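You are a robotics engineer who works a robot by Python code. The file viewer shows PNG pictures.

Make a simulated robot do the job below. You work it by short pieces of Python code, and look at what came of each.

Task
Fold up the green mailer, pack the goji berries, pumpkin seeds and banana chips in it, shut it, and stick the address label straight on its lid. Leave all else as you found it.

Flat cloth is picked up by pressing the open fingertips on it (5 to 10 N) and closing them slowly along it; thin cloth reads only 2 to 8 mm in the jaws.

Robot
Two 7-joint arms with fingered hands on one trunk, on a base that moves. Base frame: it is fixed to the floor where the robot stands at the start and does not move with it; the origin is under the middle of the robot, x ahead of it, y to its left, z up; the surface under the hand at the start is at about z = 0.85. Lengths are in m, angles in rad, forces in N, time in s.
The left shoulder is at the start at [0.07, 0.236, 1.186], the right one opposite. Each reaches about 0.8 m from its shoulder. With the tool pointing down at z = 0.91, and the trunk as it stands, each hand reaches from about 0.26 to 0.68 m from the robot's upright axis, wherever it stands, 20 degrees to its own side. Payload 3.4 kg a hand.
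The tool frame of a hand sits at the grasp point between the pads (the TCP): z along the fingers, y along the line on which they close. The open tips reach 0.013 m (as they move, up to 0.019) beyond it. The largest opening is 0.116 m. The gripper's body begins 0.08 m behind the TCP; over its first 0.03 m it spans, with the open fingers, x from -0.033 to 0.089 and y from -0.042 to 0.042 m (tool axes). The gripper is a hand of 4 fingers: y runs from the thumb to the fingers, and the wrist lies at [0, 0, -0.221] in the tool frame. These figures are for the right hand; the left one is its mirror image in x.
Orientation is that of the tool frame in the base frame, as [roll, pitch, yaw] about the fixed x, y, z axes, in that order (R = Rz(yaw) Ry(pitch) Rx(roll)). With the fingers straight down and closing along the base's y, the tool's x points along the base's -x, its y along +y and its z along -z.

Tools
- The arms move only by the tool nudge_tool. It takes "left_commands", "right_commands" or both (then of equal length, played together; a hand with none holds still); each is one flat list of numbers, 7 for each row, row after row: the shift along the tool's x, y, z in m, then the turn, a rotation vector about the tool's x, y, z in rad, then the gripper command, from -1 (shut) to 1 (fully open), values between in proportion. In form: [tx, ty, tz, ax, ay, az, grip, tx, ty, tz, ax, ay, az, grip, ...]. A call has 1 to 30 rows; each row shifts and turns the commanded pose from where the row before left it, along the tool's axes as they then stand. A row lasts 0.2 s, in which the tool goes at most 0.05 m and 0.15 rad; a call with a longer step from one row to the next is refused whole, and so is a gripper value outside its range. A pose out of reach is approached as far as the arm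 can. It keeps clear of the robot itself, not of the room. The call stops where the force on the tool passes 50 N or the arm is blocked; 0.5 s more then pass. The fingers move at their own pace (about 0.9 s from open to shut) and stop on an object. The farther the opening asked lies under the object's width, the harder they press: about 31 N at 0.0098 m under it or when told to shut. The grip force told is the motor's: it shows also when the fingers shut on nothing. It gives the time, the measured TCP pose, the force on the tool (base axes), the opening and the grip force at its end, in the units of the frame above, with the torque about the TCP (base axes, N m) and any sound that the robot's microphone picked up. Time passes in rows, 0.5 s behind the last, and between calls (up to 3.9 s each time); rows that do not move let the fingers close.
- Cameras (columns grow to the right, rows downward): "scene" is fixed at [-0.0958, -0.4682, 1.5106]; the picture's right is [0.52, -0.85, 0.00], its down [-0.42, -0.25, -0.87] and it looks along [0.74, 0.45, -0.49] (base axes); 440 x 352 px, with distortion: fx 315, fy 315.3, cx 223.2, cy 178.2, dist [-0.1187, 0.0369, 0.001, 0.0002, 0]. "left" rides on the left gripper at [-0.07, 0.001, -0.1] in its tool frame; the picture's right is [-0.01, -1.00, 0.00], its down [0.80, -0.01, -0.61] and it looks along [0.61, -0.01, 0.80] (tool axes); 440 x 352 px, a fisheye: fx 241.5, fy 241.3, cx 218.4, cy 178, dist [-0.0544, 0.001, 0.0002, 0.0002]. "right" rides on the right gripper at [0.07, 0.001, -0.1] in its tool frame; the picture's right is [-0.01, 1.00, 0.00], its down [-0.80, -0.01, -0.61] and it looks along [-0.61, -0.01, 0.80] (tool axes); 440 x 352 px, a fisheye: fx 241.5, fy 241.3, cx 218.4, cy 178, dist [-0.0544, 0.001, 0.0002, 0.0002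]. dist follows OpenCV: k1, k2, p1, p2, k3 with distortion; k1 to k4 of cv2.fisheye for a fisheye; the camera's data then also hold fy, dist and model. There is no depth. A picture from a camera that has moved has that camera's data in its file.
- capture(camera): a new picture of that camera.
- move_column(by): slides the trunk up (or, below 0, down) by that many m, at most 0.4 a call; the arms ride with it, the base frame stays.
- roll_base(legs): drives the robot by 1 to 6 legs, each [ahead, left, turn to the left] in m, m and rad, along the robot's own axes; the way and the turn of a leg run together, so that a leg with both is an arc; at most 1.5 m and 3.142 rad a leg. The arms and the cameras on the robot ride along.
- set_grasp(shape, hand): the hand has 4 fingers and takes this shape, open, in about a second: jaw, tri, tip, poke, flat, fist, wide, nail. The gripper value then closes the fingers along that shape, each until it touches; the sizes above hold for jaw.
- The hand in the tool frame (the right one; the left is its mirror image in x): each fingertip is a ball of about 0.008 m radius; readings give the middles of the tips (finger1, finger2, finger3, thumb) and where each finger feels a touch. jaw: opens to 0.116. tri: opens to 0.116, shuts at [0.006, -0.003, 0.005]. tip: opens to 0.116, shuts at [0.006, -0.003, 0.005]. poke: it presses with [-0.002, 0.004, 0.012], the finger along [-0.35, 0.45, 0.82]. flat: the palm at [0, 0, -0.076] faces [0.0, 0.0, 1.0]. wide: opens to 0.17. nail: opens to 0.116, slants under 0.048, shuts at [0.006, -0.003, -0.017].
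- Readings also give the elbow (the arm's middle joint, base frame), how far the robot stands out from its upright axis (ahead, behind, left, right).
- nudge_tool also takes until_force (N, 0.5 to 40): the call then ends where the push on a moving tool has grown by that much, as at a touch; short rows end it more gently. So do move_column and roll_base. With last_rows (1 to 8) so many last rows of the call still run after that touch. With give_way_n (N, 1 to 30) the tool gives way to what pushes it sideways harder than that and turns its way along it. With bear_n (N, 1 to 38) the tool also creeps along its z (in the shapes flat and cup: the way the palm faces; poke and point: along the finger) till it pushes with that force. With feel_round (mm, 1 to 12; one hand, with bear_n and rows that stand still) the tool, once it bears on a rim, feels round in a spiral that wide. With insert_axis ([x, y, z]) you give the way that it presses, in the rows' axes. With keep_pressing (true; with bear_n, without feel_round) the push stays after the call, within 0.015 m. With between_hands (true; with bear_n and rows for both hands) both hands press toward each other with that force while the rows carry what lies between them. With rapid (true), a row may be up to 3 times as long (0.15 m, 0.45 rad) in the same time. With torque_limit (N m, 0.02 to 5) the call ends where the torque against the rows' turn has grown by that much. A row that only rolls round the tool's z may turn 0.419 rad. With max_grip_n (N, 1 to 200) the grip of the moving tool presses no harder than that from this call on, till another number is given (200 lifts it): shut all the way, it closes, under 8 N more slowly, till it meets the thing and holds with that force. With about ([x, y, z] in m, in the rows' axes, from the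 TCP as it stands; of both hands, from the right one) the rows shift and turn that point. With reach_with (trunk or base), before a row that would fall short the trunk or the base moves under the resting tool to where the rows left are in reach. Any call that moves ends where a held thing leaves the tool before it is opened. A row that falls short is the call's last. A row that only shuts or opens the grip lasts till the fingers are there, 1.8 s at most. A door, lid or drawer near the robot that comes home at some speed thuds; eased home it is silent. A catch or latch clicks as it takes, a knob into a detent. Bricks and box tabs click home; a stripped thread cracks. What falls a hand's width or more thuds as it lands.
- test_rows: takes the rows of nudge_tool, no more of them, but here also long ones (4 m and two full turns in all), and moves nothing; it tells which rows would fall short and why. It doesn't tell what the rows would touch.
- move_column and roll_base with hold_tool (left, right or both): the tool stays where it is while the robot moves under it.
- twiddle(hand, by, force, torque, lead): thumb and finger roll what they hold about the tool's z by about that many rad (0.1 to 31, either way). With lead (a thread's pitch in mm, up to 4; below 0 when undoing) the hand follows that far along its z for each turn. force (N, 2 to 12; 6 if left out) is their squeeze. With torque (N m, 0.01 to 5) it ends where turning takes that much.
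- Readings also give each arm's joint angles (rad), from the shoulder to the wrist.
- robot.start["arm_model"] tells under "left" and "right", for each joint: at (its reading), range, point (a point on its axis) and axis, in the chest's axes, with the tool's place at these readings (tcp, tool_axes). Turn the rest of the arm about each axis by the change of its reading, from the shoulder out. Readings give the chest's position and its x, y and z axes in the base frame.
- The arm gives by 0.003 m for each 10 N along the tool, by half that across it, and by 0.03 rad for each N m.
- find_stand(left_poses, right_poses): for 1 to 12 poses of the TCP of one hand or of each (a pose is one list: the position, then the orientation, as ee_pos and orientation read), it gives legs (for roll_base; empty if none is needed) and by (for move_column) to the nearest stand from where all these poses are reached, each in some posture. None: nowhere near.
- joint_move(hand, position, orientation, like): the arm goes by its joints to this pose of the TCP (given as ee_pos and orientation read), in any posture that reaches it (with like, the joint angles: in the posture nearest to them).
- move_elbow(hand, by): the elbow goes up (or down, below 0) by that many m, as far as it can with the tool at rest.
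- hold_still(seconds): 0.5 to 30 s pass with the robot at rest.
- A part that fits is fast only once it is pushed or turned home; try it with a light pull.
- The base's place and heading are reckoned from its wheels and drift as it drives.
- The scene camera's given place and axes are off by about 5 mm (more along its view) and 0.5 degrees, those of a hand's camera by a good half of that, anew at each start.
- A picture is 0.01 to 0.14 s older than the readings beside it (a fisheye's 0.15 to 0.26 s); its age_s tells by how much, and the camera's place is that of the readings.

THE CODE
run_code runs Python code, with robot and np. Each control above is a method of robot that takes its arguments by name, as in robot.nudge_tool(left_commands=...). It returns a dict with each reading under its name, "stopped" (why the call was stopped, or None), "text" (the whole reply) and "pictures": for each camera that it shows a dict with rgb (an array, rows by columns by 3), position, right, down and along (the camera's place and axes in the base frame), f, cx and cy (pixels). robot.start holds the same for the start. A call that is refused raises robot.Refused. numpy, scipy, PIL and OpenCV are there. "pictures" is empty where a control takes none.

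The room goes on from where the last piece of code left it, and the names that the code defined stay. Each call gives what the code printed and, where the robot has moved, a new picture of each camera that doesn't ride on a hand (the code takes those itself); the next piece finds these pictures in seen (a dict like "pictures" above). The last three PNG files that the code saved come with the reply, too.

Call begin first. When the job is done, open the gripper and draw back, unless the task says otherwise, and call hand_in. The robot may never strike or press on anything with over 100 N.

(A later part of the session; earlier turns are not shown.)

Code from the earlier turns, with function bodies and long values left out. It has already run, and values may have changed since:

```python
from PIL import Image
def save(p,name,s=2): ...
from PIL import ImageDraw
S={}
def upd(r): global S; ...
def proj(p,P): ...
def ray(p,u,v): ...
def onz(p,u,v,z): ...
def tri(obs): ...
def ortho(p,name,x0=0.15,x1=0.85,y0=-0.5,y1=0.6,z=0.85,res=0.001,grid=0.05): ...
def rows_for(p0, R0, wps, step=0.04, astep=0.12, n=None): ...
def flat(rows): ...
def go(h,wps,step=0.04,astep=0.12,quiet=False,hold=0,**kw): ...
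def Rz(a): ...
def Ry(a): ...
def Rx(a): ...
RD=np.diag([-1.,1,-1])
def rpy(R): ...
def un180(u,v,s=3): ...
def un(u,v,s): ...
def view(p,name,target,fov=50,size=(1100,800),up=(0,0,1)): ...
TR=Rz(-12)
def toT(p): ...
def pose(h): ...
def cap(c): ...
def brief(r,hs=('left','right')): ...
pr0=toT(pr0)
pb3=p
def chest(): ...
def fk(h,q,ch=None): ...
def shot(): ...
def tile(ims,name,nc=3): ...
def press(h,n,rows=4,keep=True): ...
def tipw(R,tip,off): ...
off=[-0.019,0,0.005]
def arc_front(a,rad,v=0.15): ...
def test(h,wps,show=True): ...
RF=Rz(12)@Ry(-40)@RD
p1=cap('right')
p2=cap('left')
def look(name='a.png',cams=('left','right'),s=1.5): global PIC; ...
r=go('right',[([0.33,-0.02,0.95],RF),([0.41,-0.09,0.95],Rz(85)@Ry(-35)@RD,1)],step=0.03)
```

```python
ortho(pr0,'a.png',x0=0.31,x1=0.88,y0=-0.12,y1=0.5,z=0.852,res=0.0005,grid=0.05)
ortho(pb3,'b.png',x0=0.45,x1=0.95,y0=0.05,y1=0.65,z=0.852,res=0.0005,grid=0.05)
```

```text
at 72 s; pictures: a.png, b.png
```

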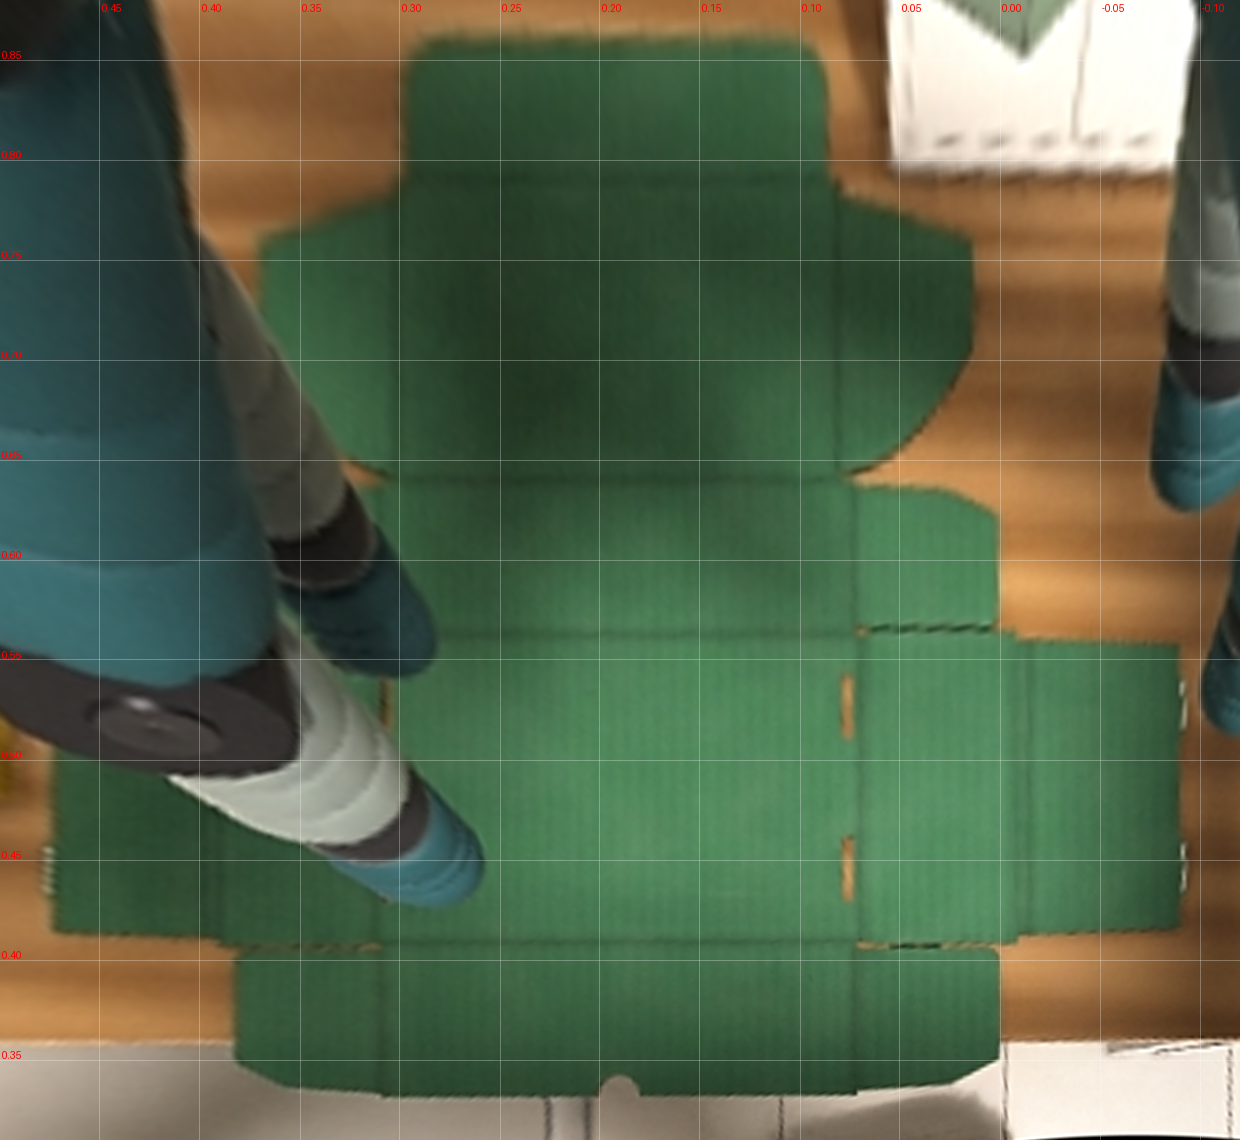

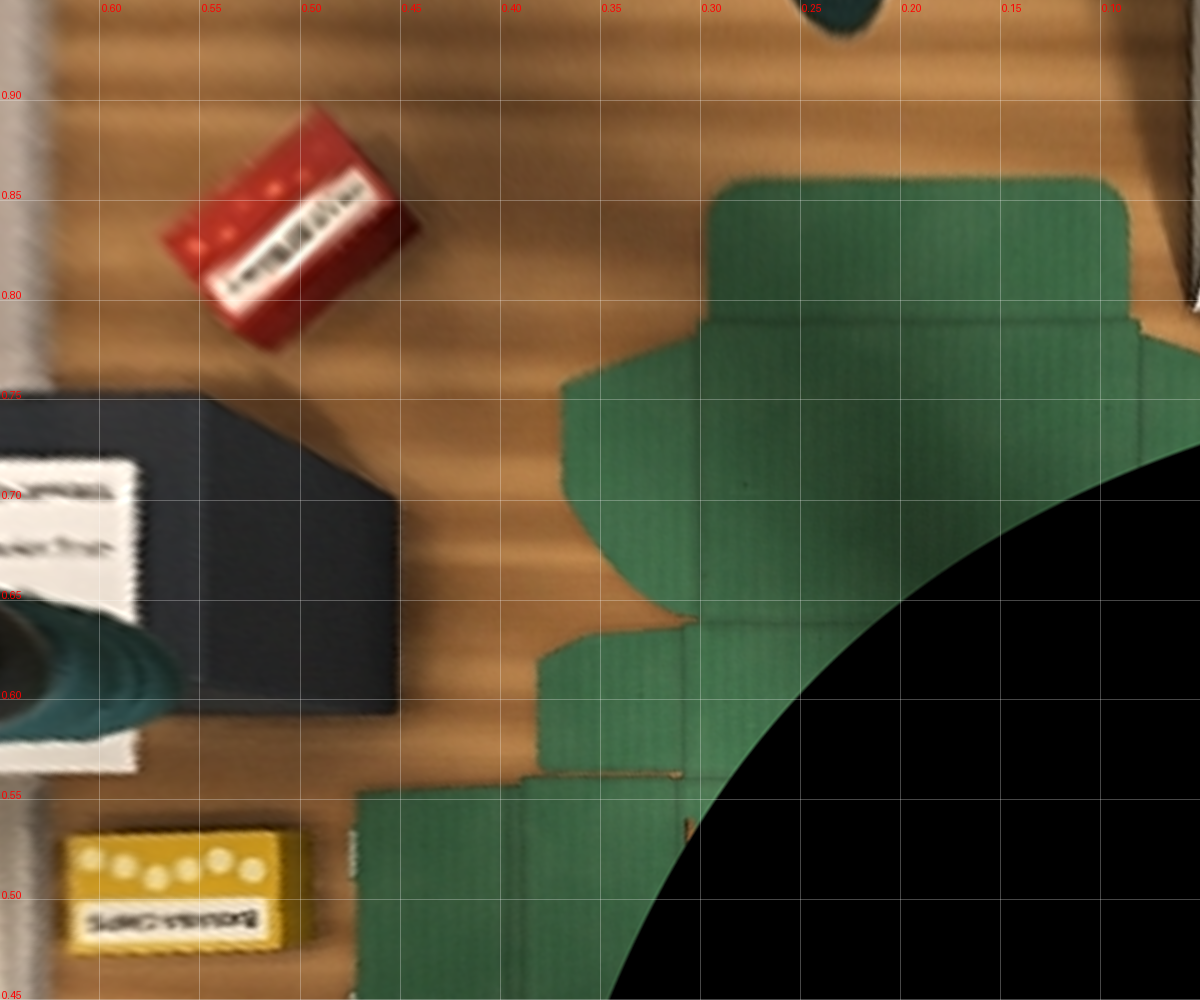

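```python
A=0.0768; Bs=0.1205; Be=0.118; Hh=0.0775
ST=dict(u=0.4862,v=0.190,z=0.8515,yaw=0,pitch=0,roll=0,F=45,B=0,L=0,T=0,eFL=0,eFR=0,eBL=0,eBR=0,sL=0,sR=0,iL=0,iR=0,dL=0,dR=0)
def H4(R=np.eye(3),t=(0,0,0)):
    M=np.eye(4); M[:3,:3]=R; M[:3,3]=t; return M
def frames(s):
    # each panel: local x = outward from hinge, y along hinge, z = inner face normal
    f={}; b=H4(Rz(s['yaw'])@Ry(s['pitch'])@Rx(s['roll']),(s['u'],s['v'],s['z'])); f['base']=b
    def ch(P,t,yaw,a): return P@H4(Rz(yaw)@Ry(-a),(t[0],t[1],0))
    f['F']=ch(b,(-A,0),180,s['F']); f['B']=ch(b,(A,0),0,s['B'])
    f['L']=ch(f['B'],(Hh,0),0,s['L']); f['T']=ch(f['L'],(0.150,0),0,s['T'])
    f['eBL']=ch(f['B'],(0,Be),90,s['eBL']); f['eBR']=ch(f['B'],(0,-Be),-90,s['eBR'])
    f['eFL']=ch(f['F'],(0,-Be),-90,s['eFL']); f['eFR']=ch(f['F'],(0,Be),90,s['eFR'])
    f['dL']=ch(f['L'],(0,0.109),90,s['dL']); f['dR']=ch(f['L'],(0,-0.109),-90,s['dR'])
    for k,sg in(('L',1),('R',-1)):
        f['s'+k]=ch(b,(0,sg*Bs),90*sg,s['s'+k]); f['r'+k]=ch(f['s'+k],(Hh,0),0,s['i'+k]/2); f['i'+k]=ch(f['r'+k],(0.007,0),0,s['i'+k]/2)
    return f
ear=[(0,0.003),(0.0715,0.003),(0.0715,0.059),(0.047,0.072),(0,0.0745)]
dust=[(0,0.002),(0.02,0.008),(0.04,0.024),(0.058,0.047),(0.068,0.066),(0.068,0.119),(0,0.143)]
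mir=lambda P:[(x,-y) for x,y in P]
rect=lambda l,w:[(0,-w),(l,-w),(l,w),(0,w)]
POLY=dict(base=[(-A,-Bs),(A,-Bs),(A,Bs),(-A,Bs)],F=rect(Hh,Be),B=rect(Hh,Be),L=rect(0.15,0.109),
  T=[(0,-.105),(.055,-.105),(.066,-.1),(.071,-.089),(.071,.089),(.066,.1),(.055,.105),(0,.105)],
  eBL=mir(ear),eBR=ear,eFL=ear,eFR=mir(ear),dL=mir(dust),dR=dust,sL=rect(Hh,0.078),sR=rect(Hh,0.078),rL=rect(.007,.074),rR=rect(.007,.074),
  iL=[(0,-.074),(.0755,-.071),(.0755,.071),(0,.074)],iR=[(0,-.074),(.0755,-.071),(.0755,.071),(0,.074)])
def pt(s,k,x,y,z=0): return (frames(s)[k]@np.array([x,y,z,1]))[:3]
def overlay(p,s,sc=2,lines=True,rot=None):
    im=Image.fromarray(p['rgb']).resize((int(440*sc),int(352*sc)),Image.LANCZOS); d=ImageDraw.Draw(im); f=frames(s)
    if lines:
      for k,P in POLY.items():
        Q=np.array([(f[k]@np.array([x,y,0,1]))[:3] for x,y in P+P[:1]])
        for a,b in zip(Q[:-1],Q[1:]):
            uv=proj(p,a+np.linspace(0,1,10)[:,None]*(b-a))
            if (uv[:,0]>-99).all(): d.line([((u+.5)*sc-.5,(v+.5)*sc-.5) for u,v in uv],fill=(255,60,255),width=1)
    if rot is None: rot=(p['model']=='fisheye' and p['down'][2]>0)
    return im.rotate(180) if rot else im
def look(name='a.png',cams=('left','right'),s=2,wait=True,lines=True):
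    global PIC
    if wait: upd(robot.hold_still(seconds=0.5))
    PIC={c:cap(c) for c in cams}
    for i,c in enumerate(cams): overlay(PIC[c],ST,s,lines).save(name if i==0 else 'bcd'[i-1]+'.png')
look(cams=('right','left'),s=2.5)
```

```text
at 73 s; pictures: scene, a.png, b.png
```

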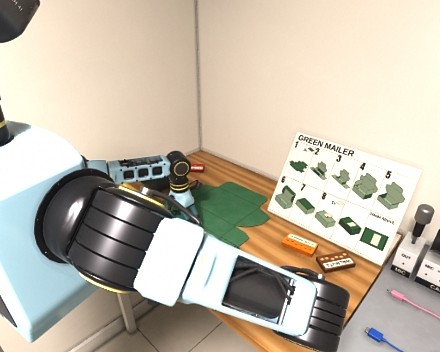

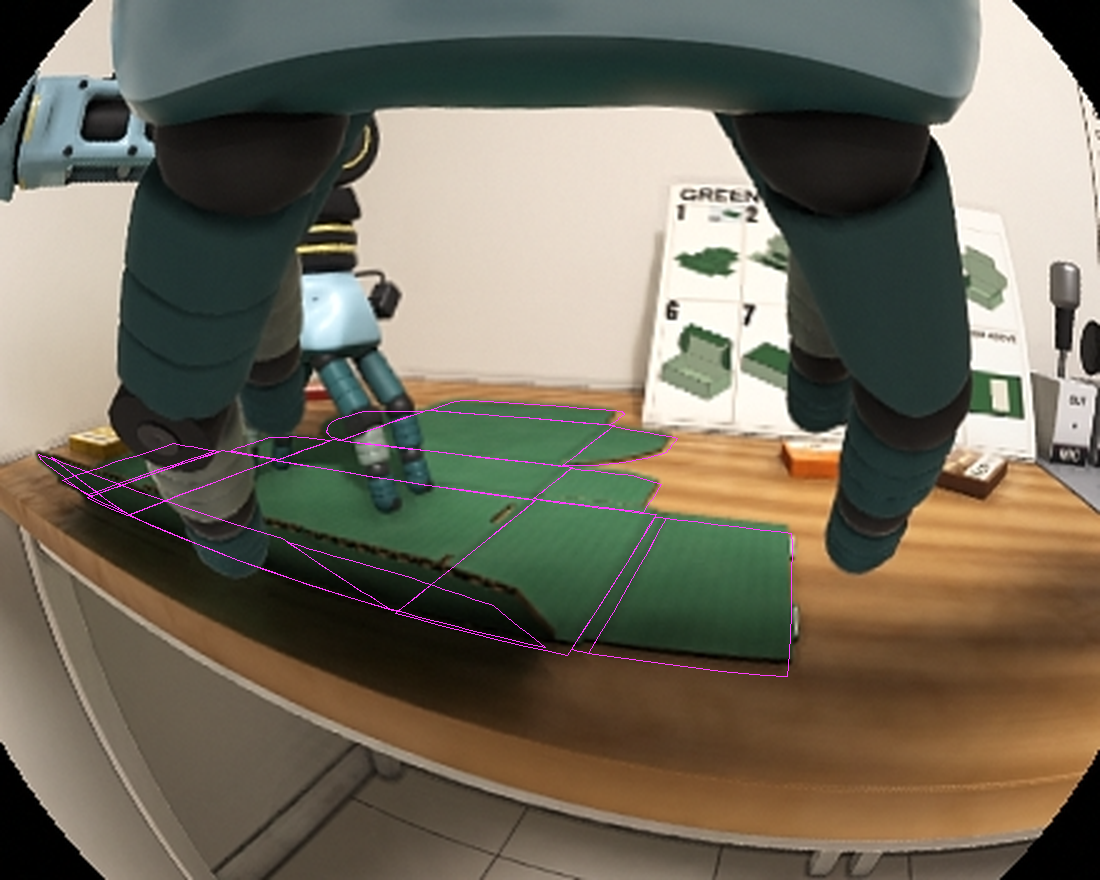

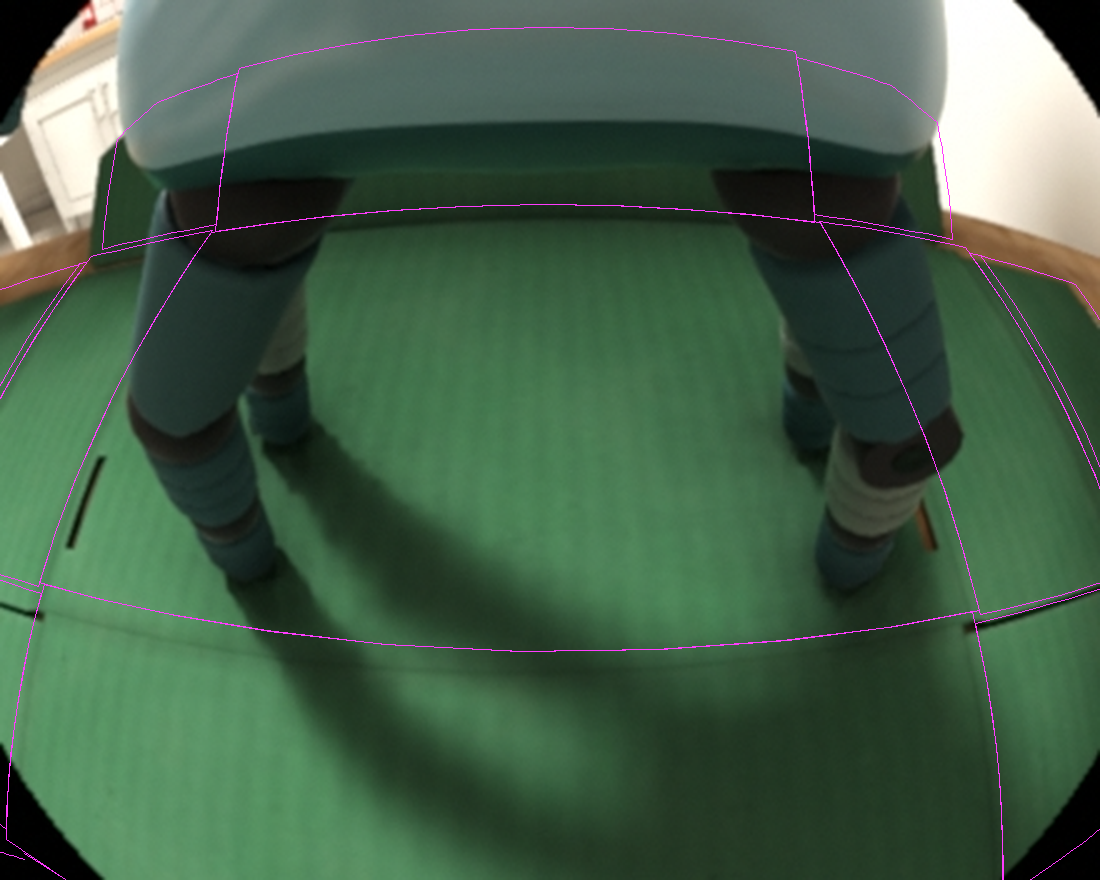

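```python
from scipy.optimize import least_squares
def pix(p,u,v,sc):
    if p['model']=='fisheye' and p['down'][2]>0: u=int(440*sc)-1-u; v=int(352*sc)-1-v
    return np.array([(u+.5)/sc-.5,(v+.5)/sc-.5])
def fit(obs,keys,sc=2,apply=True):
    def res(x):
        s=dict(ST); s.update(zip(keys,x))
        return np.concatenate([proj(p,pt(s,k,a,b))[0]-pix(p,u,v,sc) for p,k,a,b,u,v in obs])
    o=least_squares(res,[ST[k] for k in keys],x_scale=[0.001 if k in 'uvz' else 1 for k in keys])
    print({k:round(float(x),4) for k,x in zip(keys,o.x)},np.round(o.fun,1))
    if apply: ST.update({k:float(x) for k,x in zip(keys,o.x)})
R_,L_=PIC['right'],PIC['left']
fit([(R_,'eFR',.0715,-.059,520,590),(R_,'eFR',.0715,-.003,555,635),(R_,'eFL',.0715,.059,38,455),(R_,'iR',.0755,-.071,790,660),(R_,'iR',.0755,.071,788,525),
     (L_,'base',A,-Be,43,613),(L_,'base',A,Be,965,625)],['u','v','yaw','F'],2.5)
```

```text
{'u': 0.4918, 'v': 0.189, 'yaw': 1.1422, 'F': 46.0909} [ 1.1  0.2 -1.8 -0.1 -2.4 -0.9 -1.6  0.  -0.8 -0.1  2.2  1.5 -4.3  0.8]
at 73 s; pictures: none, as the robot has not moved
```

```python
def tips(h):
    p,R=pose(h); return np.array([p+R@np.array(t) for t in S[h+'_fingertips']])
def st2(**k): s=dict(ST); s.update(k); return s
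def on(k,ang,x,y,d=-0.0095,key=None): return pt(st2(**{key or k:ang}),k,x,y,d)
r=press('left',15)
def RFt(t): return Rz(4)@Ry(-t)@RD
r=go('right',[([0.32,0.06,0.93],RFt(40),-1),(tipw(RFt(40),[0.335,0.16,0.885],off),RFt(40))],step=0.03)
for a,t in ((60,40),(90,40),(110,35),(125,30),(135,25)):
    r=go('right',[(tipw(RFt(t),on('F',a,0.06,0.03),off),RFt(t))],step=0.008,astep=0.05,until_force=10,hold=2)
    if r['stopped']: break
brief(r,('left',))
ST['F']=135
look(cams=('right','left'))
```

```text
t=73.8 stop=None
  left pT=[0.5265 0.2086 0.8635] z=[ 0.01 -0.   -1.  ] y=[-0.  1. -0.] F=[-0.2  1.7 15.5] op=0.1160 gf=0.1 elb=[0.23 0.3  1.13]
  | left_touch: [[-0.0191, 0.0671, 0.0115], [0.019, 0.0666, 0.0107], [0.0193, -0.0657, 0.0122], [-0.018, -0.0667, 0.0116]]
t=76.2 stop=None
  right pT=[0.3205 0.1596 0.8753] z=[ 0.64  0.04 -0.77] y=[-0.07  1.   -0.01] F=[-1.   0.1 -0.7] op=0.0576 gf=0.1 elb=[ 0.25 -0.15  1.06]
  | left_touch: [[-0.0195, 0.0658, 0.0108], [0.019, 0.0658, 0.0112], [0.0192, -0.0663, 0.0106], [-0.0189, -0.0665, 0.0099]]
t=79.1 stop=None
  right pT=[0.3558 0.1519 0.8937] z=[ 0.64  0.05 -0.77] y=[-0.07  1.    0.01] F=[-1.9 -0.3 -0.9] op=0.0000 gf=31.4 elb=[ 0.27 -0.16  1.07]
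  | left_touch: [[-0.0195, 0.0666, 0.0118], [0.0198, 0.066, 0.0104], [0.0195, -0.0654, 0.0114], [-0.0177, -0.066, 0.0106]]
t=81.2 stop=None
  right pT=[0.3875 0.1565 0.901 ] z=[ 0.65  0.04 -0.76] y=[-0.07  1.   -0.  ] F=[-4.  -1.7 -1.2] op=0.0000 gf=31.4 elb=[ 0.29 -0.15  1.08]
  | left_touch: [[-0.0184, 0.0664, 0.011], [0.0189, 0.0662, 0.0109], [0.0189, -0.0663, 0.0116], [-0.0177, -0.0664, 0.0105]]
t=82.9 stop=None
  right pT=[0.411  0.1599 0.9061] z=[ 0.57  0.04 -0.82] y=[-0.07  1.   -0.  ] F=[-4.2  0.4  0.7] op=0.0000 gf=31.2 elb=[ 0.29 -0.15  1.09]
  | left_touch: [[-0.0185, 0.066, 0.0113], [0.0193, 0.0654, 0.0112], [0.0185, -0.0652, 0.0111], [-0.0185, -0.0659, 0.0114]]
t=84.1 stop=None
  right pT=[0.4243 0.1557 0.902 ] z=[ 0.5   0.04 -0.87] y=[-0.08  1.    0.  ] F=[-3.4  2.4  2.3] op=0.0000 gf=31.3 elb=[ 0.3  -0.16  1.09]
  | left_touch: [[-0.0191, 0.0661, 0.0112], [0.0187, 0.066, 0.0118], [0.0188, -0.0654, 0.0108], [-0.0196, -0.0662, 0.0114]]
t=85.6 stop=None
  right pT=[0.4314 0.1573 0.8978] z=[ 0.42  0.03 -0.91] y=[-0.06  1.    0.  ] F=[-5.1 -0.6  4.1] op=0.0000 gf=30.9 elb=[ 0.3  -0.15  1.09]
  | left_touch: [[-0.0193, 0.066, 0.0116], [0.019, 0.0662, 0.0115], [0.0196, -0.0655, 0.011], [-0.0183, -0.0662, 0.0116]]
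t=85.6 stop=None
  left pT=[0.5266 0.2087 0.8637] z=[ 0.01 -0.   -1.  ] y=[-0.  1. -0.] F=[ 2.3  0.2 15.4] op=0.1158 gf=0.1 elb=[0.24 0.3  1.13]
  | left_touch: [[-0.0193, 0.066, 0.0116], [0.019, 0.0662, 0.0115], [0.0196, -0.0655, 0.011], [-0.0183, -0.0662, 0.0116]]
at 86 s; pictures: scene, a.png, b.png
```

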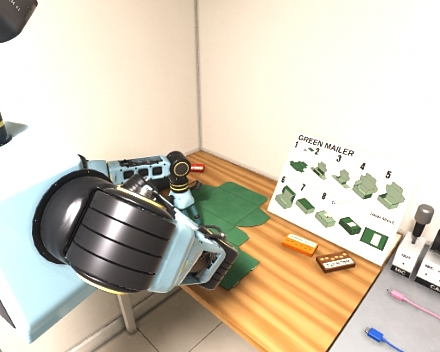

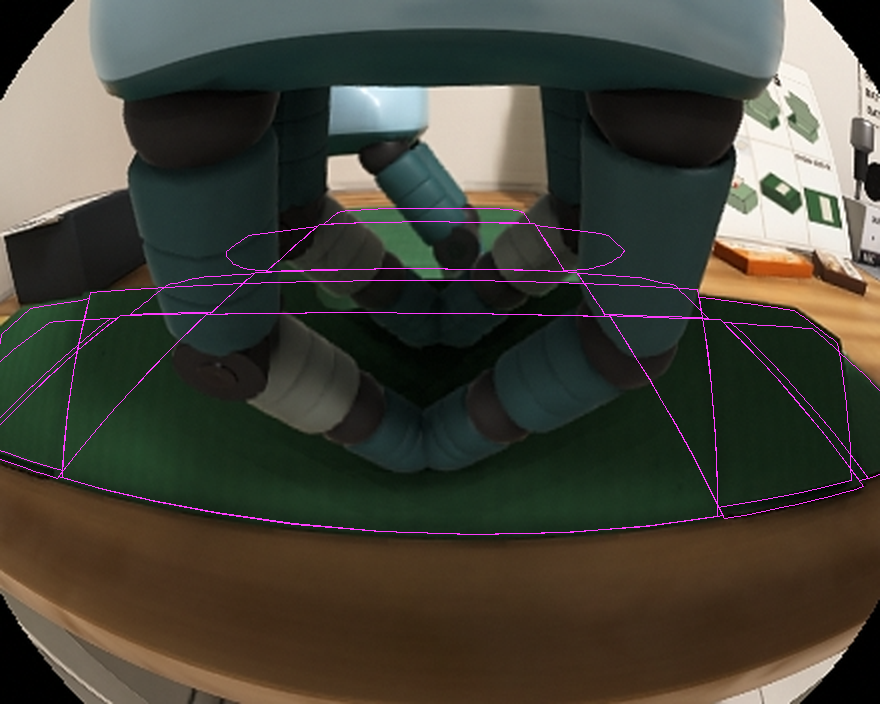

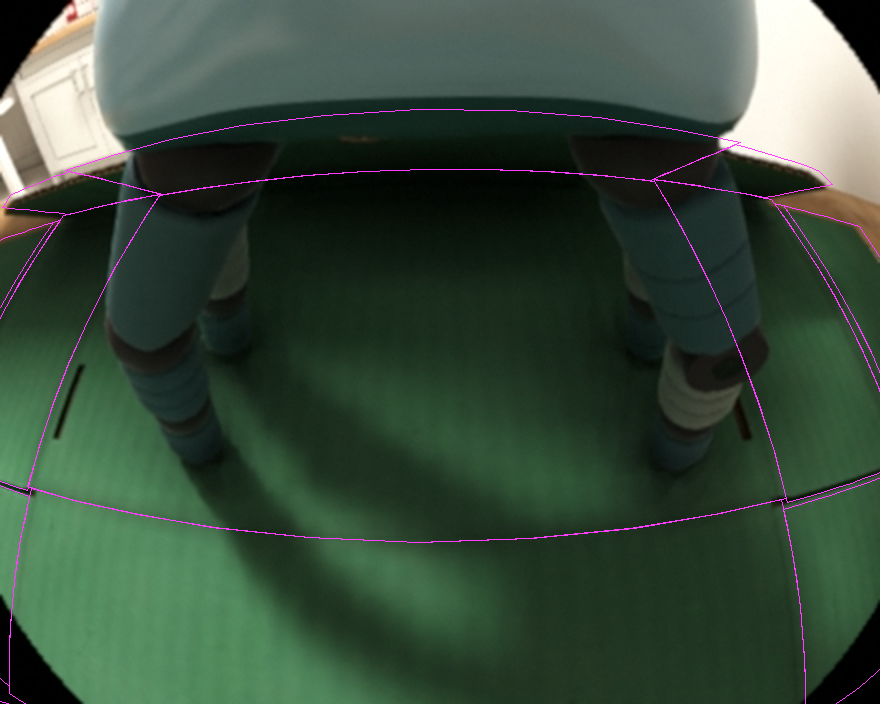

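```python
for a,t in ((115,30),(100,30),(90,30),(80,30),(65,30)):
    r=go('right',[(tipw(RFt(t),on('F',a,0.06,0.03),off),RFt(t))],step=0.008,astep=0.05,hold=3)
r=go('right',[([0.35,0.06,0.95],RFt(25)),([0.41,0.0,0.99],Rz(45)@Ry(-15)@RD,1)],step=0.03)
ST['F']=90
look(cams=('right','left'))
```

```text
t=87.4 stop=None
  right pT=[0.4134 0.1565 0.9026] z=[ 0.49  0.03 -0.87] y=[-0.07  1.   -0.  ] F=[-1.3 -0.2  1.4] op=0.0000 gf=31.0 elb=[ 0.3  -0.16  1.09]
  | left_touch: [[-0.0193, 0.0658, 0.0107], [0.019, 0.0659, 0.0111], [0.019, -0.0662, 0.011], [-0.0182, -0.0662, 0.0108]]
t=89.3 stop=None
  right pT=[0.3972 0.154  0.9059] z=[ 0.5   0.03 -0.86] y=[-0.07  1.   -0.01] F=[-0.7 -0.5  0.1] op=0.0000 gf=30.7 elb=[ 0.29 -0.16  1.09]
  | left_touch: [[-0.0185, 0.0662, 0.0115], [0.0185, 0.0666, 0.0099], [0.0186, -0.0658, 0.0108], [-0.0195, -0.0659, 0.0115]]
t=90.4 stop=None
  right pT=[0.3883 0.1576 0.9072] z=[ 0.49  0.03 -0.87] y=[-0.07  1.   -0.  ] F=[-0.5  0.7  0.1] op=0.0000 gf=31.0 elb=[ 0.29 -0.16  1.09]
  | left_touch: [[-0.0193, 0.0663, 0.0114], [0.0188, 0.0664, 0.0107], [0.0189, -0.0661, 0.0111], [-0.0184, -0.0657, 0.0108]]
t=91.8 stop=None
  right pT=[0.3772 0.1548 0.9026] z=[ 0.5   0.04 -0.86] y=[-0.08  1.    0.01] F=[-0.7  0.3  0.4] op=0.0000 gf=30.8 elb=[ 0.29 -0.16  1.08]
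  | left_touch: [[-0.0187, 0.066, 0.0114], [0.0189, 0.0657, 0.0104], [0.0187, -0.0654, 0.011], [-0.0185, -0.0665, 0.0111]]
t=92.9 stop=None
  right pT=[0.363  0.1559 0.8983] z=[ 0.5   0.03 -0.87] y=[-0.07  1.    0.  ] F=[0.1 0.4 0.3] op=0.0000 gf=30.7 elb=[ 0.28 -0.16  1.07]
  | left_touch: [[-0.0191, 0.0663, 0.0109], [0.0192, 0.0654, 0.0106], [0.0189, -0.0658, 0.011], [-0.0177, -0.066, 0.0111]]
t=95.7 stop=None
  right pT=[ 0.4083 -0.0007  0.9885] z=[ 0.19  0.18 -0.96] y=[-0.71  0.71 -0.  ] F=[0.1 0.1 0.1] op=0.1161 gf=0.1 elb=[ 0.32 -0.34  1.15]
  | left_touch: [[-0.0193, 0.0658, 0.0106], [0.019, 0.0658, 0.0104], [0.0189, -0.0655, 0.0111], [-0.0192, -0.066, 0.0112]]
at 96 s; pictures: scene, a.png, b.png
```

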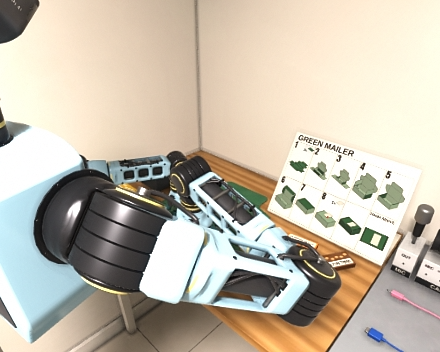

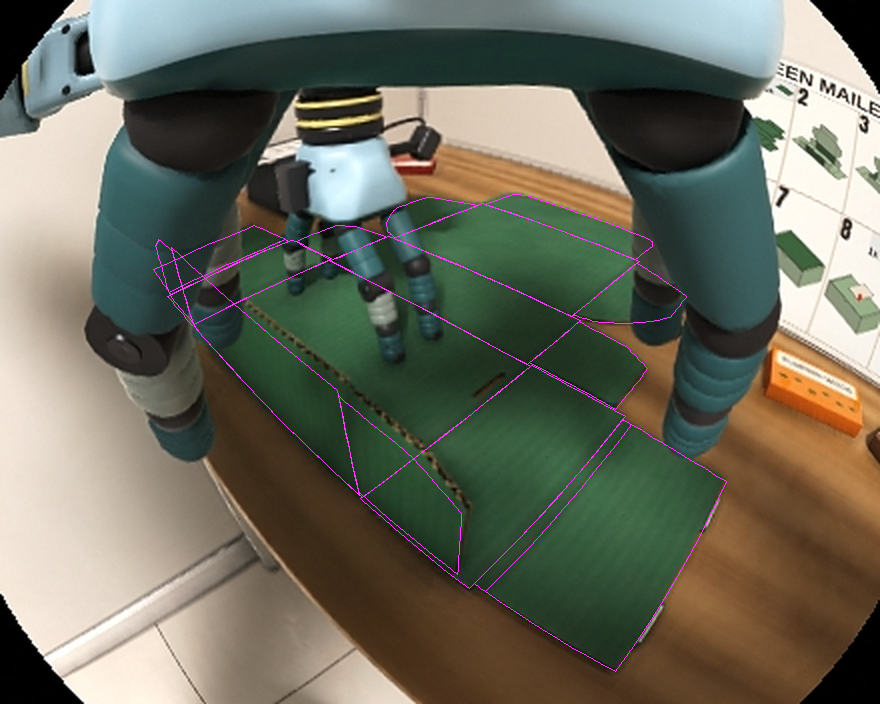

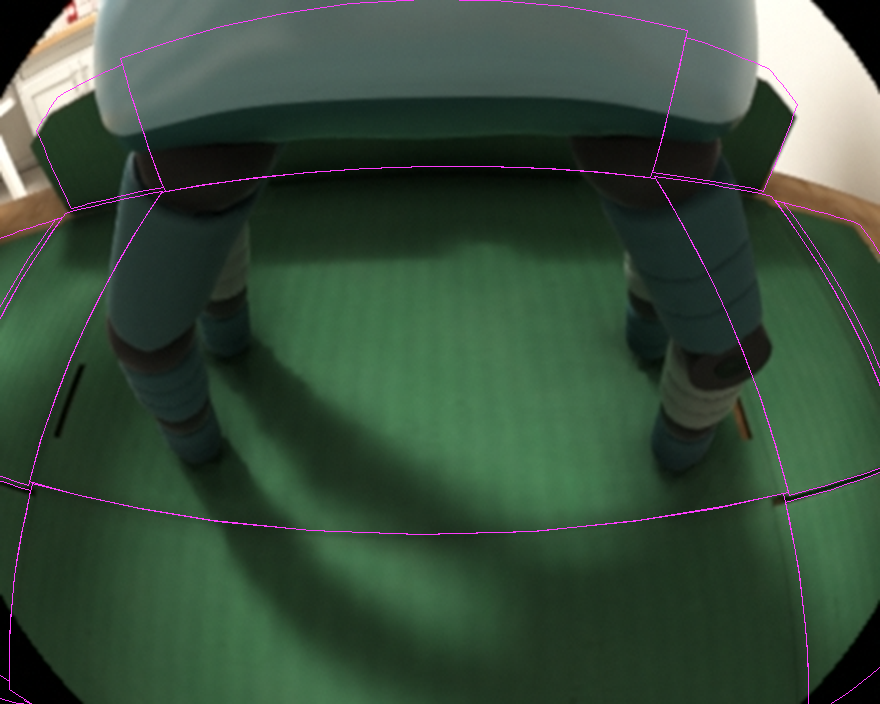

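```python
R_,L_=PIC['right'],PIC['left']
fit([(R_,'eFR',.0715,-.059,470,505),(R_,'eFR',.0715,-.003,458,573),(L_,'eFL',.0715,.059,795,115),(L_,'eFR',.0715,-.059,31,146),(R_,'iR',.0755,-.071,615,670),(R_,'iR',.0755,.071,726,482),
     (L_,'base',A,-Be,33,490),(L_,'base',A,Be,775,500)],['u','v','yaw','F'],2)
```

```text
{'u': 0.4934, 'v': 0.1879, 'yaw': 0.9942, 'F': 94.9402} [-1.7  0.1 -1.1  0.  -3.8  2.4  1.3  4.8 -1.  -0.1 -0.6  0.7  2.1  2.5 -2.7  0.4]
at 96 s; pictures: none, as the robot has not moved
```

```python
r=go('left',[([0.527,0.209,0.90],RD),([0.52,0.21,1.0],RD)],step=0.02)
RL=Rz(180)@RD
r=go('left',[([0.48,0.24,1.02],Rz(-90)@RD),([0.46,0.26,1.03],RL)],astep=0.14)
r=go('right',[([0.45,-0.12,1.03],Rz(20)@Ry(-10)@RD)])
def baseT():
    x,y,h=S['robot x, y, heading']; p=TR.T@np.array([x,y,0]); return p[0],p[1],np.degrees(h)+12
def drive(u,v,hd,**kw):
    u0,v0,h0=baseT(); d=Rz(-h0)@np.array([u-u0,v-v0,0]); legs=[]
    if np.hypot(d[0],d[1])>0.003: legs.append([float(d[0]),float(d[1]),0.0])
    if abs(hd-h0)>0.5: legs.append([0.0,0.0,float(np.radians(hd-h0))])
    r=upd(robot.roll_base(legs=legs,**kw)); brief(r); print(baseT(),S['stands out']); return r
r=drive(0.10,0.02,3)
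look(cams=('right','left'))
```

```text
t=98.5 stop=None
  left pT=[0.5202 0.211  0.9927] z=[-0.   -0.01 -1.  ] y=[ 0.    1.   -0.01] F=[0.7 0.6 0. ] op=0.1152 gf=0.1 elb=[0.24 0.33 1.15]
t=103.8 stop=None
  left pT=[0.4583 0.2601 1.0318] z=[ 0. -0. -1.] y=[ 0. -1.  0.] F=[0.3 0.3 0.7] op=0.1152 gf=0.0 elb=[0.21 0.42 1.2 ]
t=106.1 stop=None
  right pT=[ 0.4465 -0.1194  1.0293] z=[ 0.16  0.06 -0.99] y=[-0.35  0.94  0.  ] F=[ 1.  -0.4 -0.6] op=0.1161 gf=0.1 elb=[ 0.29 -0.41  1.19]
t=108.5 stop=None
  left pT=[0.5943 0.2035 1.0322] z=[-0. -0. -1.] y=[-0.15 -0.99  0.  ] F=[ 0.4  0.1 -1. ] op=0.1152 gf=0.2 elb=[0.37 0.41 1.2 ]
  right pT=[ 0.5213 -0.1674  1.0301] z=[ 0.17  0.04 -0.99] y=[-0.2   0.98  0.  ] F=[ 0.9 -0.5 -1.2] op=0.1161 gf=0.1 elb=[ 0.32 -0.43  1.19]
(np.float64(0.10049874619271033), np.float64(0.01778347586084313), np.float64(3.0045626164460746)) [0.553, 0.263, 0.448, 0.532]
at 109 s; pictures: scene, a.png, b.png
```

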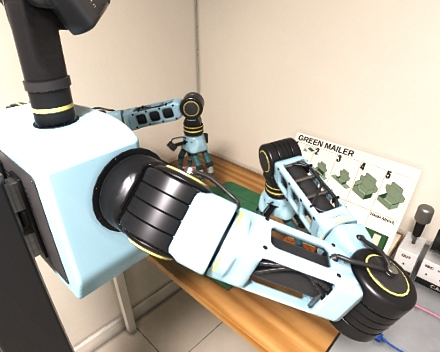

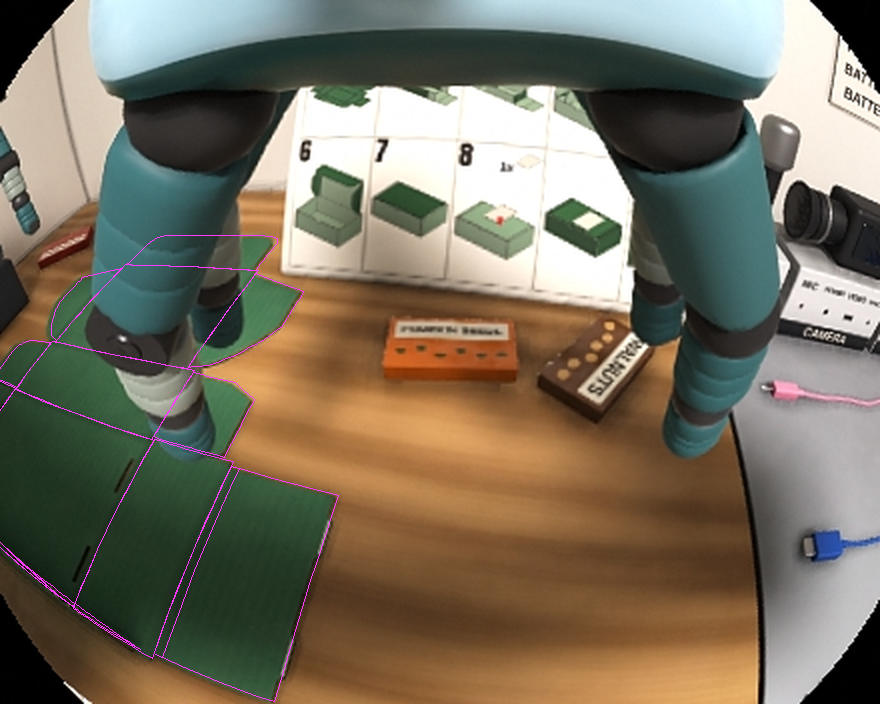

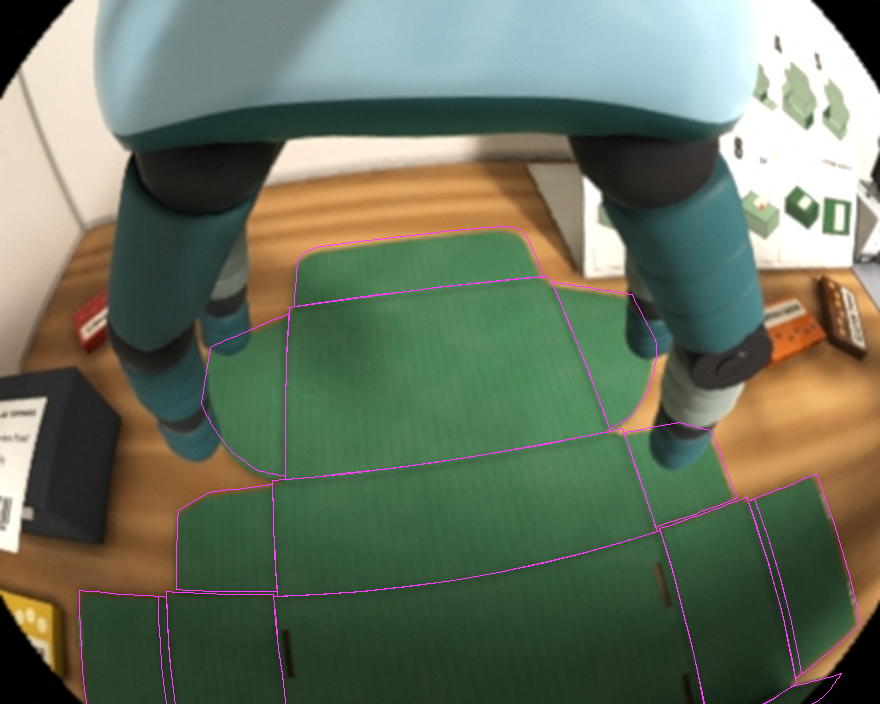

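```python
def gop(w): return float(np.clip(w/0.116*2-1,-1,1))
def hold(h,xy,R,n=15,g=None,ztip=0.8651,above=0.96):
    go(h,[([xy[0],xy[1],above],R,g),([xy[0],xy[1],ztip+0.010],R)],step=0.025,quiet=True)
    r=go(h,([xy[0],xy[1],ztip-0.008],R),step=0.003,until_force=3,quiet=True)
    return press(h,n)
RL=Rz(181)@RD
r=hold('left',(0.476,0.195),RL,20,1)
RN=Rx(27)@RD; offN=[0,-0.038,0.005]
test('right',[(tipw(RN,[0.745,-0.008,0.90],offN),RN),(tipw(RN,[0.745,0.03,0.858],offN),RN)])
r=go('right',[(tipw(RN,[0.70,-0.02,0.96],offN),RN,gop(0.06)),(tipw(RN,[0.745,-0.006,0.875],offN),RN)],step=0.03)
r=go('right',[(tipw(RN,[0.745,-0.006,0.85],offN),RN)],step=0.003,until_force=2)
print(tips('right'))
look(cams=('right','left'))
```

```text
t=114.8 stop=None
  left pT=[0.477  0.1942 0.8633] z=[ 0. -0. -1.] y=[ 0.02 -1.    0.  ] F=[-0.1  1.5 19.4] op=0.1156 gf=0.1 elb=[0.3  0.44 1.13]
  | left_touch: [[-0.0187, 0.0668, 0.0102], [0.0194, 0.0672, 0.011], [0.0192, -0.0667, 0.0099], [-0.0194, -0.0674, 0.01]]
right hand would fall short: row 1, 2 (row 1: the arm is stretched; short by 0.027 m and 0.052 rad; no clear posture reaches the last pose from here; it does with the base 0.1 m ahead and 0.0 to the left; with reach_with the robot looks for a place from which the rows are in reach)
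t=118.1 stop=None
  right pT=[0.7272 0.0168 0.9364] z=[-0.    0.45 -0.89] y=[0.   0.89 0.45] F=[-0.3 -0.7 -0.4] op=0.0593 gf=0.0 elb=[ 0.44 -0.15  1.22]
  | left_touch: [[-0.019, 0.0666, 0.0099], [0.0191, 0.0672, 0.0099], [0.0194, -0.0658, 0.0106], [-0.0193, -0.0657, 0.0104]]
  | right hand out of reach, approached as far as the arm can: row 12 (row 12: the arm is stretched; short by 0.021 m and 0.0 rad)
t=119.7 stop=None
  right pT=[0.7268 0.0182 0.9327] z=[ 0.    0.45 -0.89] y=[-0.    0.89  0.45] F=[0.5 0.1 0.3] op=0.0593 gf=0.0 elb=[ 0.44 -0.15  1.21]
  | left_touch: [[-0.019, 0.0656, 0.0112], [0.0193, 0.0654, 0.011], [0.0191, -0.066, 0.0116], [-0.019, -0.0659, 0.0104]]
  | right hand out of reach, approached as far as the arm can: row 3 (row 3: the arm is stretched; short by 0.004 m and 0.0 rad)
[[ 0.7083  0.0539  0.9454]
 [ 0.7457  0.0547  0.9453]
 [ 0.7461 -0.013   0.9108]
 [ 0.7078 -0.0126  0.9114]]
at 120 s; pictures: scene, a.png, b.png
```

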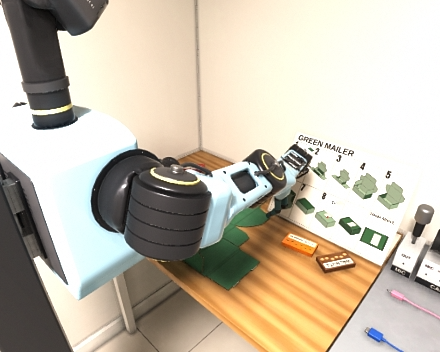

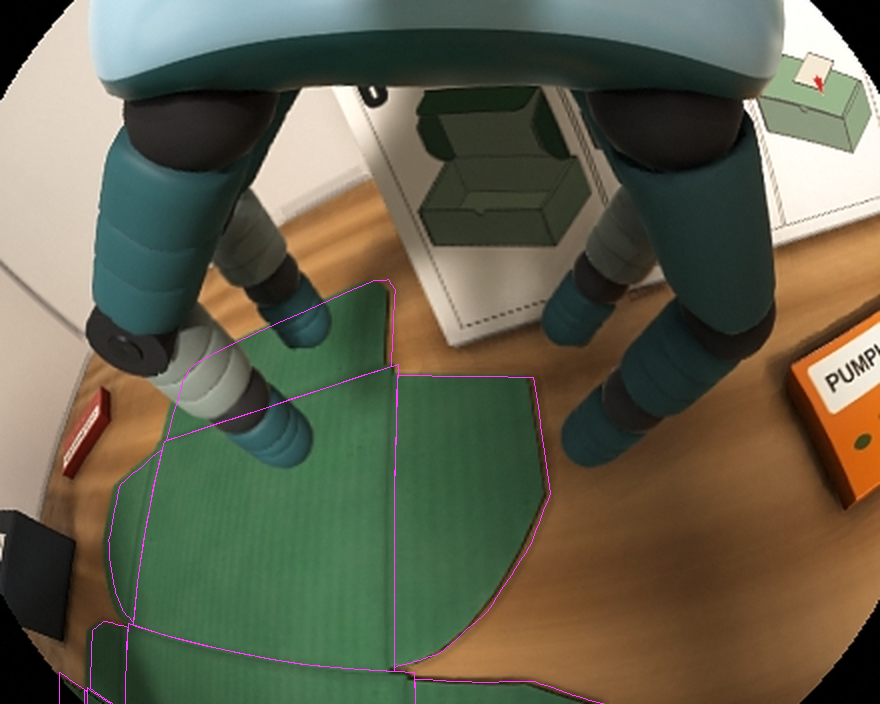

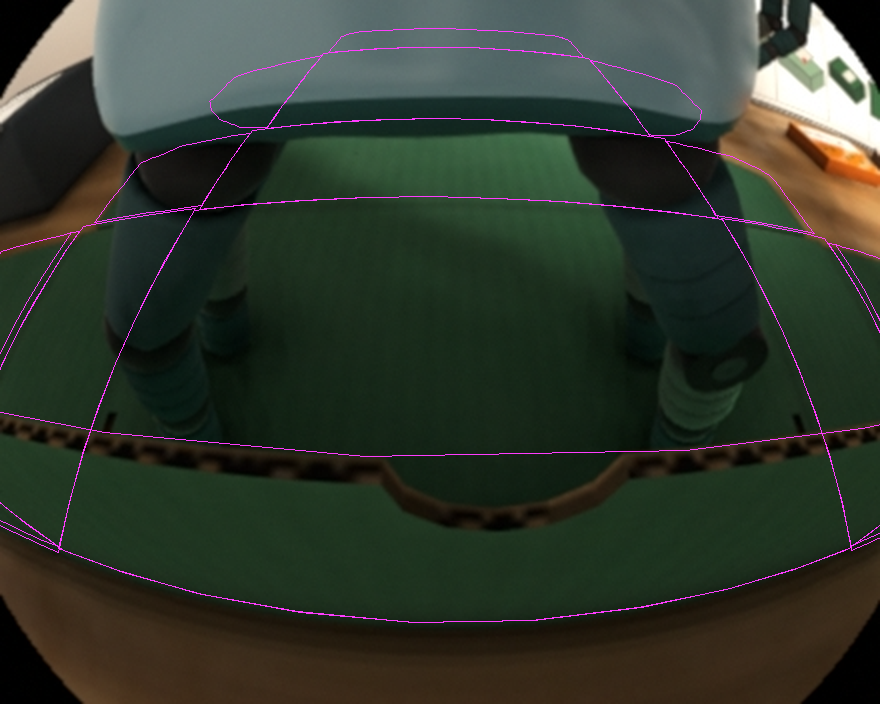

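```python
r=upd(robot.move_column(by=-0.10,hold_tool='both')); brief(r)
print(test('right',[(tipw(RN,[0.745,-0.008,0.90],offN),RN),(tipw(RN,[0.745,-0.008,0.855],offN),RN),(tipw(RN,[0.745,0.035,0.855],offN),RN)],False))
```

```text
t=122.6 stop=None
  left pT=[0.4768 0.1947 0.8638] z=[ 0. -0. -1.] y=[ 0.02 -1.    0.  ] F=[ 1.2  0.3 19.7] op=0.1159 gf=0.0 elb=[0.31 0.45 1.06]
  right pT=[0.7252 0.0181 0.9305] z=[ 0.    0.45 -0.89] y=[0.   0.89 0.45] F=[-0.3 -1.1 -0.6] op=0.0593 gf=0.0 elb=[ 0.45 -0.21  1.11]
  | left_touch: [[-0.019, 0.0662, 0.0108], [0.0191, 0.066, 0.011], [0.0184, -0.0658, 0.011], [-0.0188, -0.0661, 0.0109]]
right hand would fall short: row 2, 3 (row 2: the arm is stretched; short by 0.033 m and 0.0 rad; no clear posture reaches the last pose from here; it does with the base 0.1 m ahead and 0.0 to the left; it does with the tool turned by [0.297, -0.401, -0.175] rad about the base axes; with reach_with the robot looks for a place from which the rows are in reach)
at 123 s; pictures: scene
```

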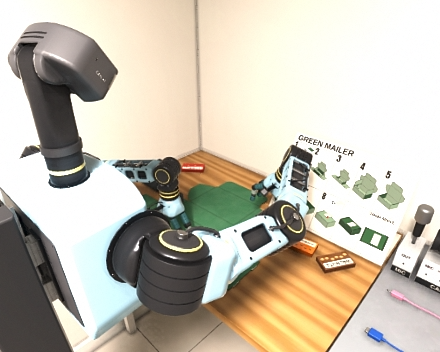

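```python
r=drive(0.15,0.018,3,hold_tool='both')
t=test('right',[(tipw(RN,[0.745,-0.008,0.90],offN),RN),(tipw(RN,[0.745,-0.008,0.855],offN),RN),(tipw(RN,[0.745,0.035,0.855],offN),RN)])
if t.startswith('every'):
    r=go('right',[(tipw(RN,[0.745,-0.006,0.875],offN),RN)],step=0.02)
    r=go('right',[(tipw(RN,[0.745,-0.006,0.85],offN),RN)],step=0.003,until_force=2)
    print(tips('right'))
look(cams=('right','left'))
```

```text
t=124.4 stop=None
  left pT=[0.4766 0.195  0.864 ] z=[ 0.01 -0.   -1.  ] y=[ 0.02 -1.    0.  ] F=[ 3.6 -1.1 20.6] op=0.1147 gf=0.0 elb=[0.34 0.47 1.06]
  right pT=[0.7248 0.0177 0.9308] z=[ 0.    0.45 -0.89] y=[0.   0.89 0.45] F=[ 0.2 -0.5 -0.3] op=0.0593 gf=0.0 elb=[ 0.48 -0.26  1.07]
  | left_touch: [[-0.0195, 0.065, 0.0097], [0.0191, 0.0664, 0.0104], [0.0185, -0.0657, 0.0097], [-0.0176, -0.0658, 0.0099]]
(np.float64(0.14997126096686877), np.float64(0.023596416762028487), np.float64(2.775379498393745)) [0.621, 0.263, 0.504, 0.37]
every row is in reach
t=126.2 stop=None
  right pT=[0.7436 0.0254 0.8979] z=[ 0.    0.45 -0.89] y=[-0.    0.89  0.45] F=[0.7 0.4 0.1] op=0.0593 gf=0.0 elb=[ 0.48 -0.23  1.07]
  | left_touch: [[-0.0192, 0.0661, 0.01], [0.0189, 0.0661, 0.011], [0.0197, -0.0659, 0.011], [-0.0187, -0.0659, 0.0106]]
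t=128.2 stop=stopped in row 8 (right hand): the force on the tool changed by as much as was asked; the commanded pose now lies on the row's line, as far along as the tool got
  right pT=[0.7466 0.0259 0.8817] z=[ 0.    0.45 -0.89] y=[0.   0.89 0.45] F=[ 0.1 -0.3 -0.3] op=0.0593 gf=0.0 elb=[ 0.48 -0.22  1.07]
  | left_touch: [[-0.0187, 0.0663, 0.0105], [0.0185, 0.0659, 0.011], [0.0187, -0.0658, 0.0109], [-0.0199, -0.0649, 0.0105]]
  | stopped in row 8 (right hand): the force on the tool changed by as much as was asked; the commanded pose now lies on the row's line, as far along as the tool got
[[ 0.7281  0.0616  0.8945]
 [ 0.7655  0.0623  0.8943]
 [ 0.7659 -0.0053  0.8597]
 [ 0.7276 -0.0049  0.8604]]
at 129 s; pictures: scene, a.png, b.png
```

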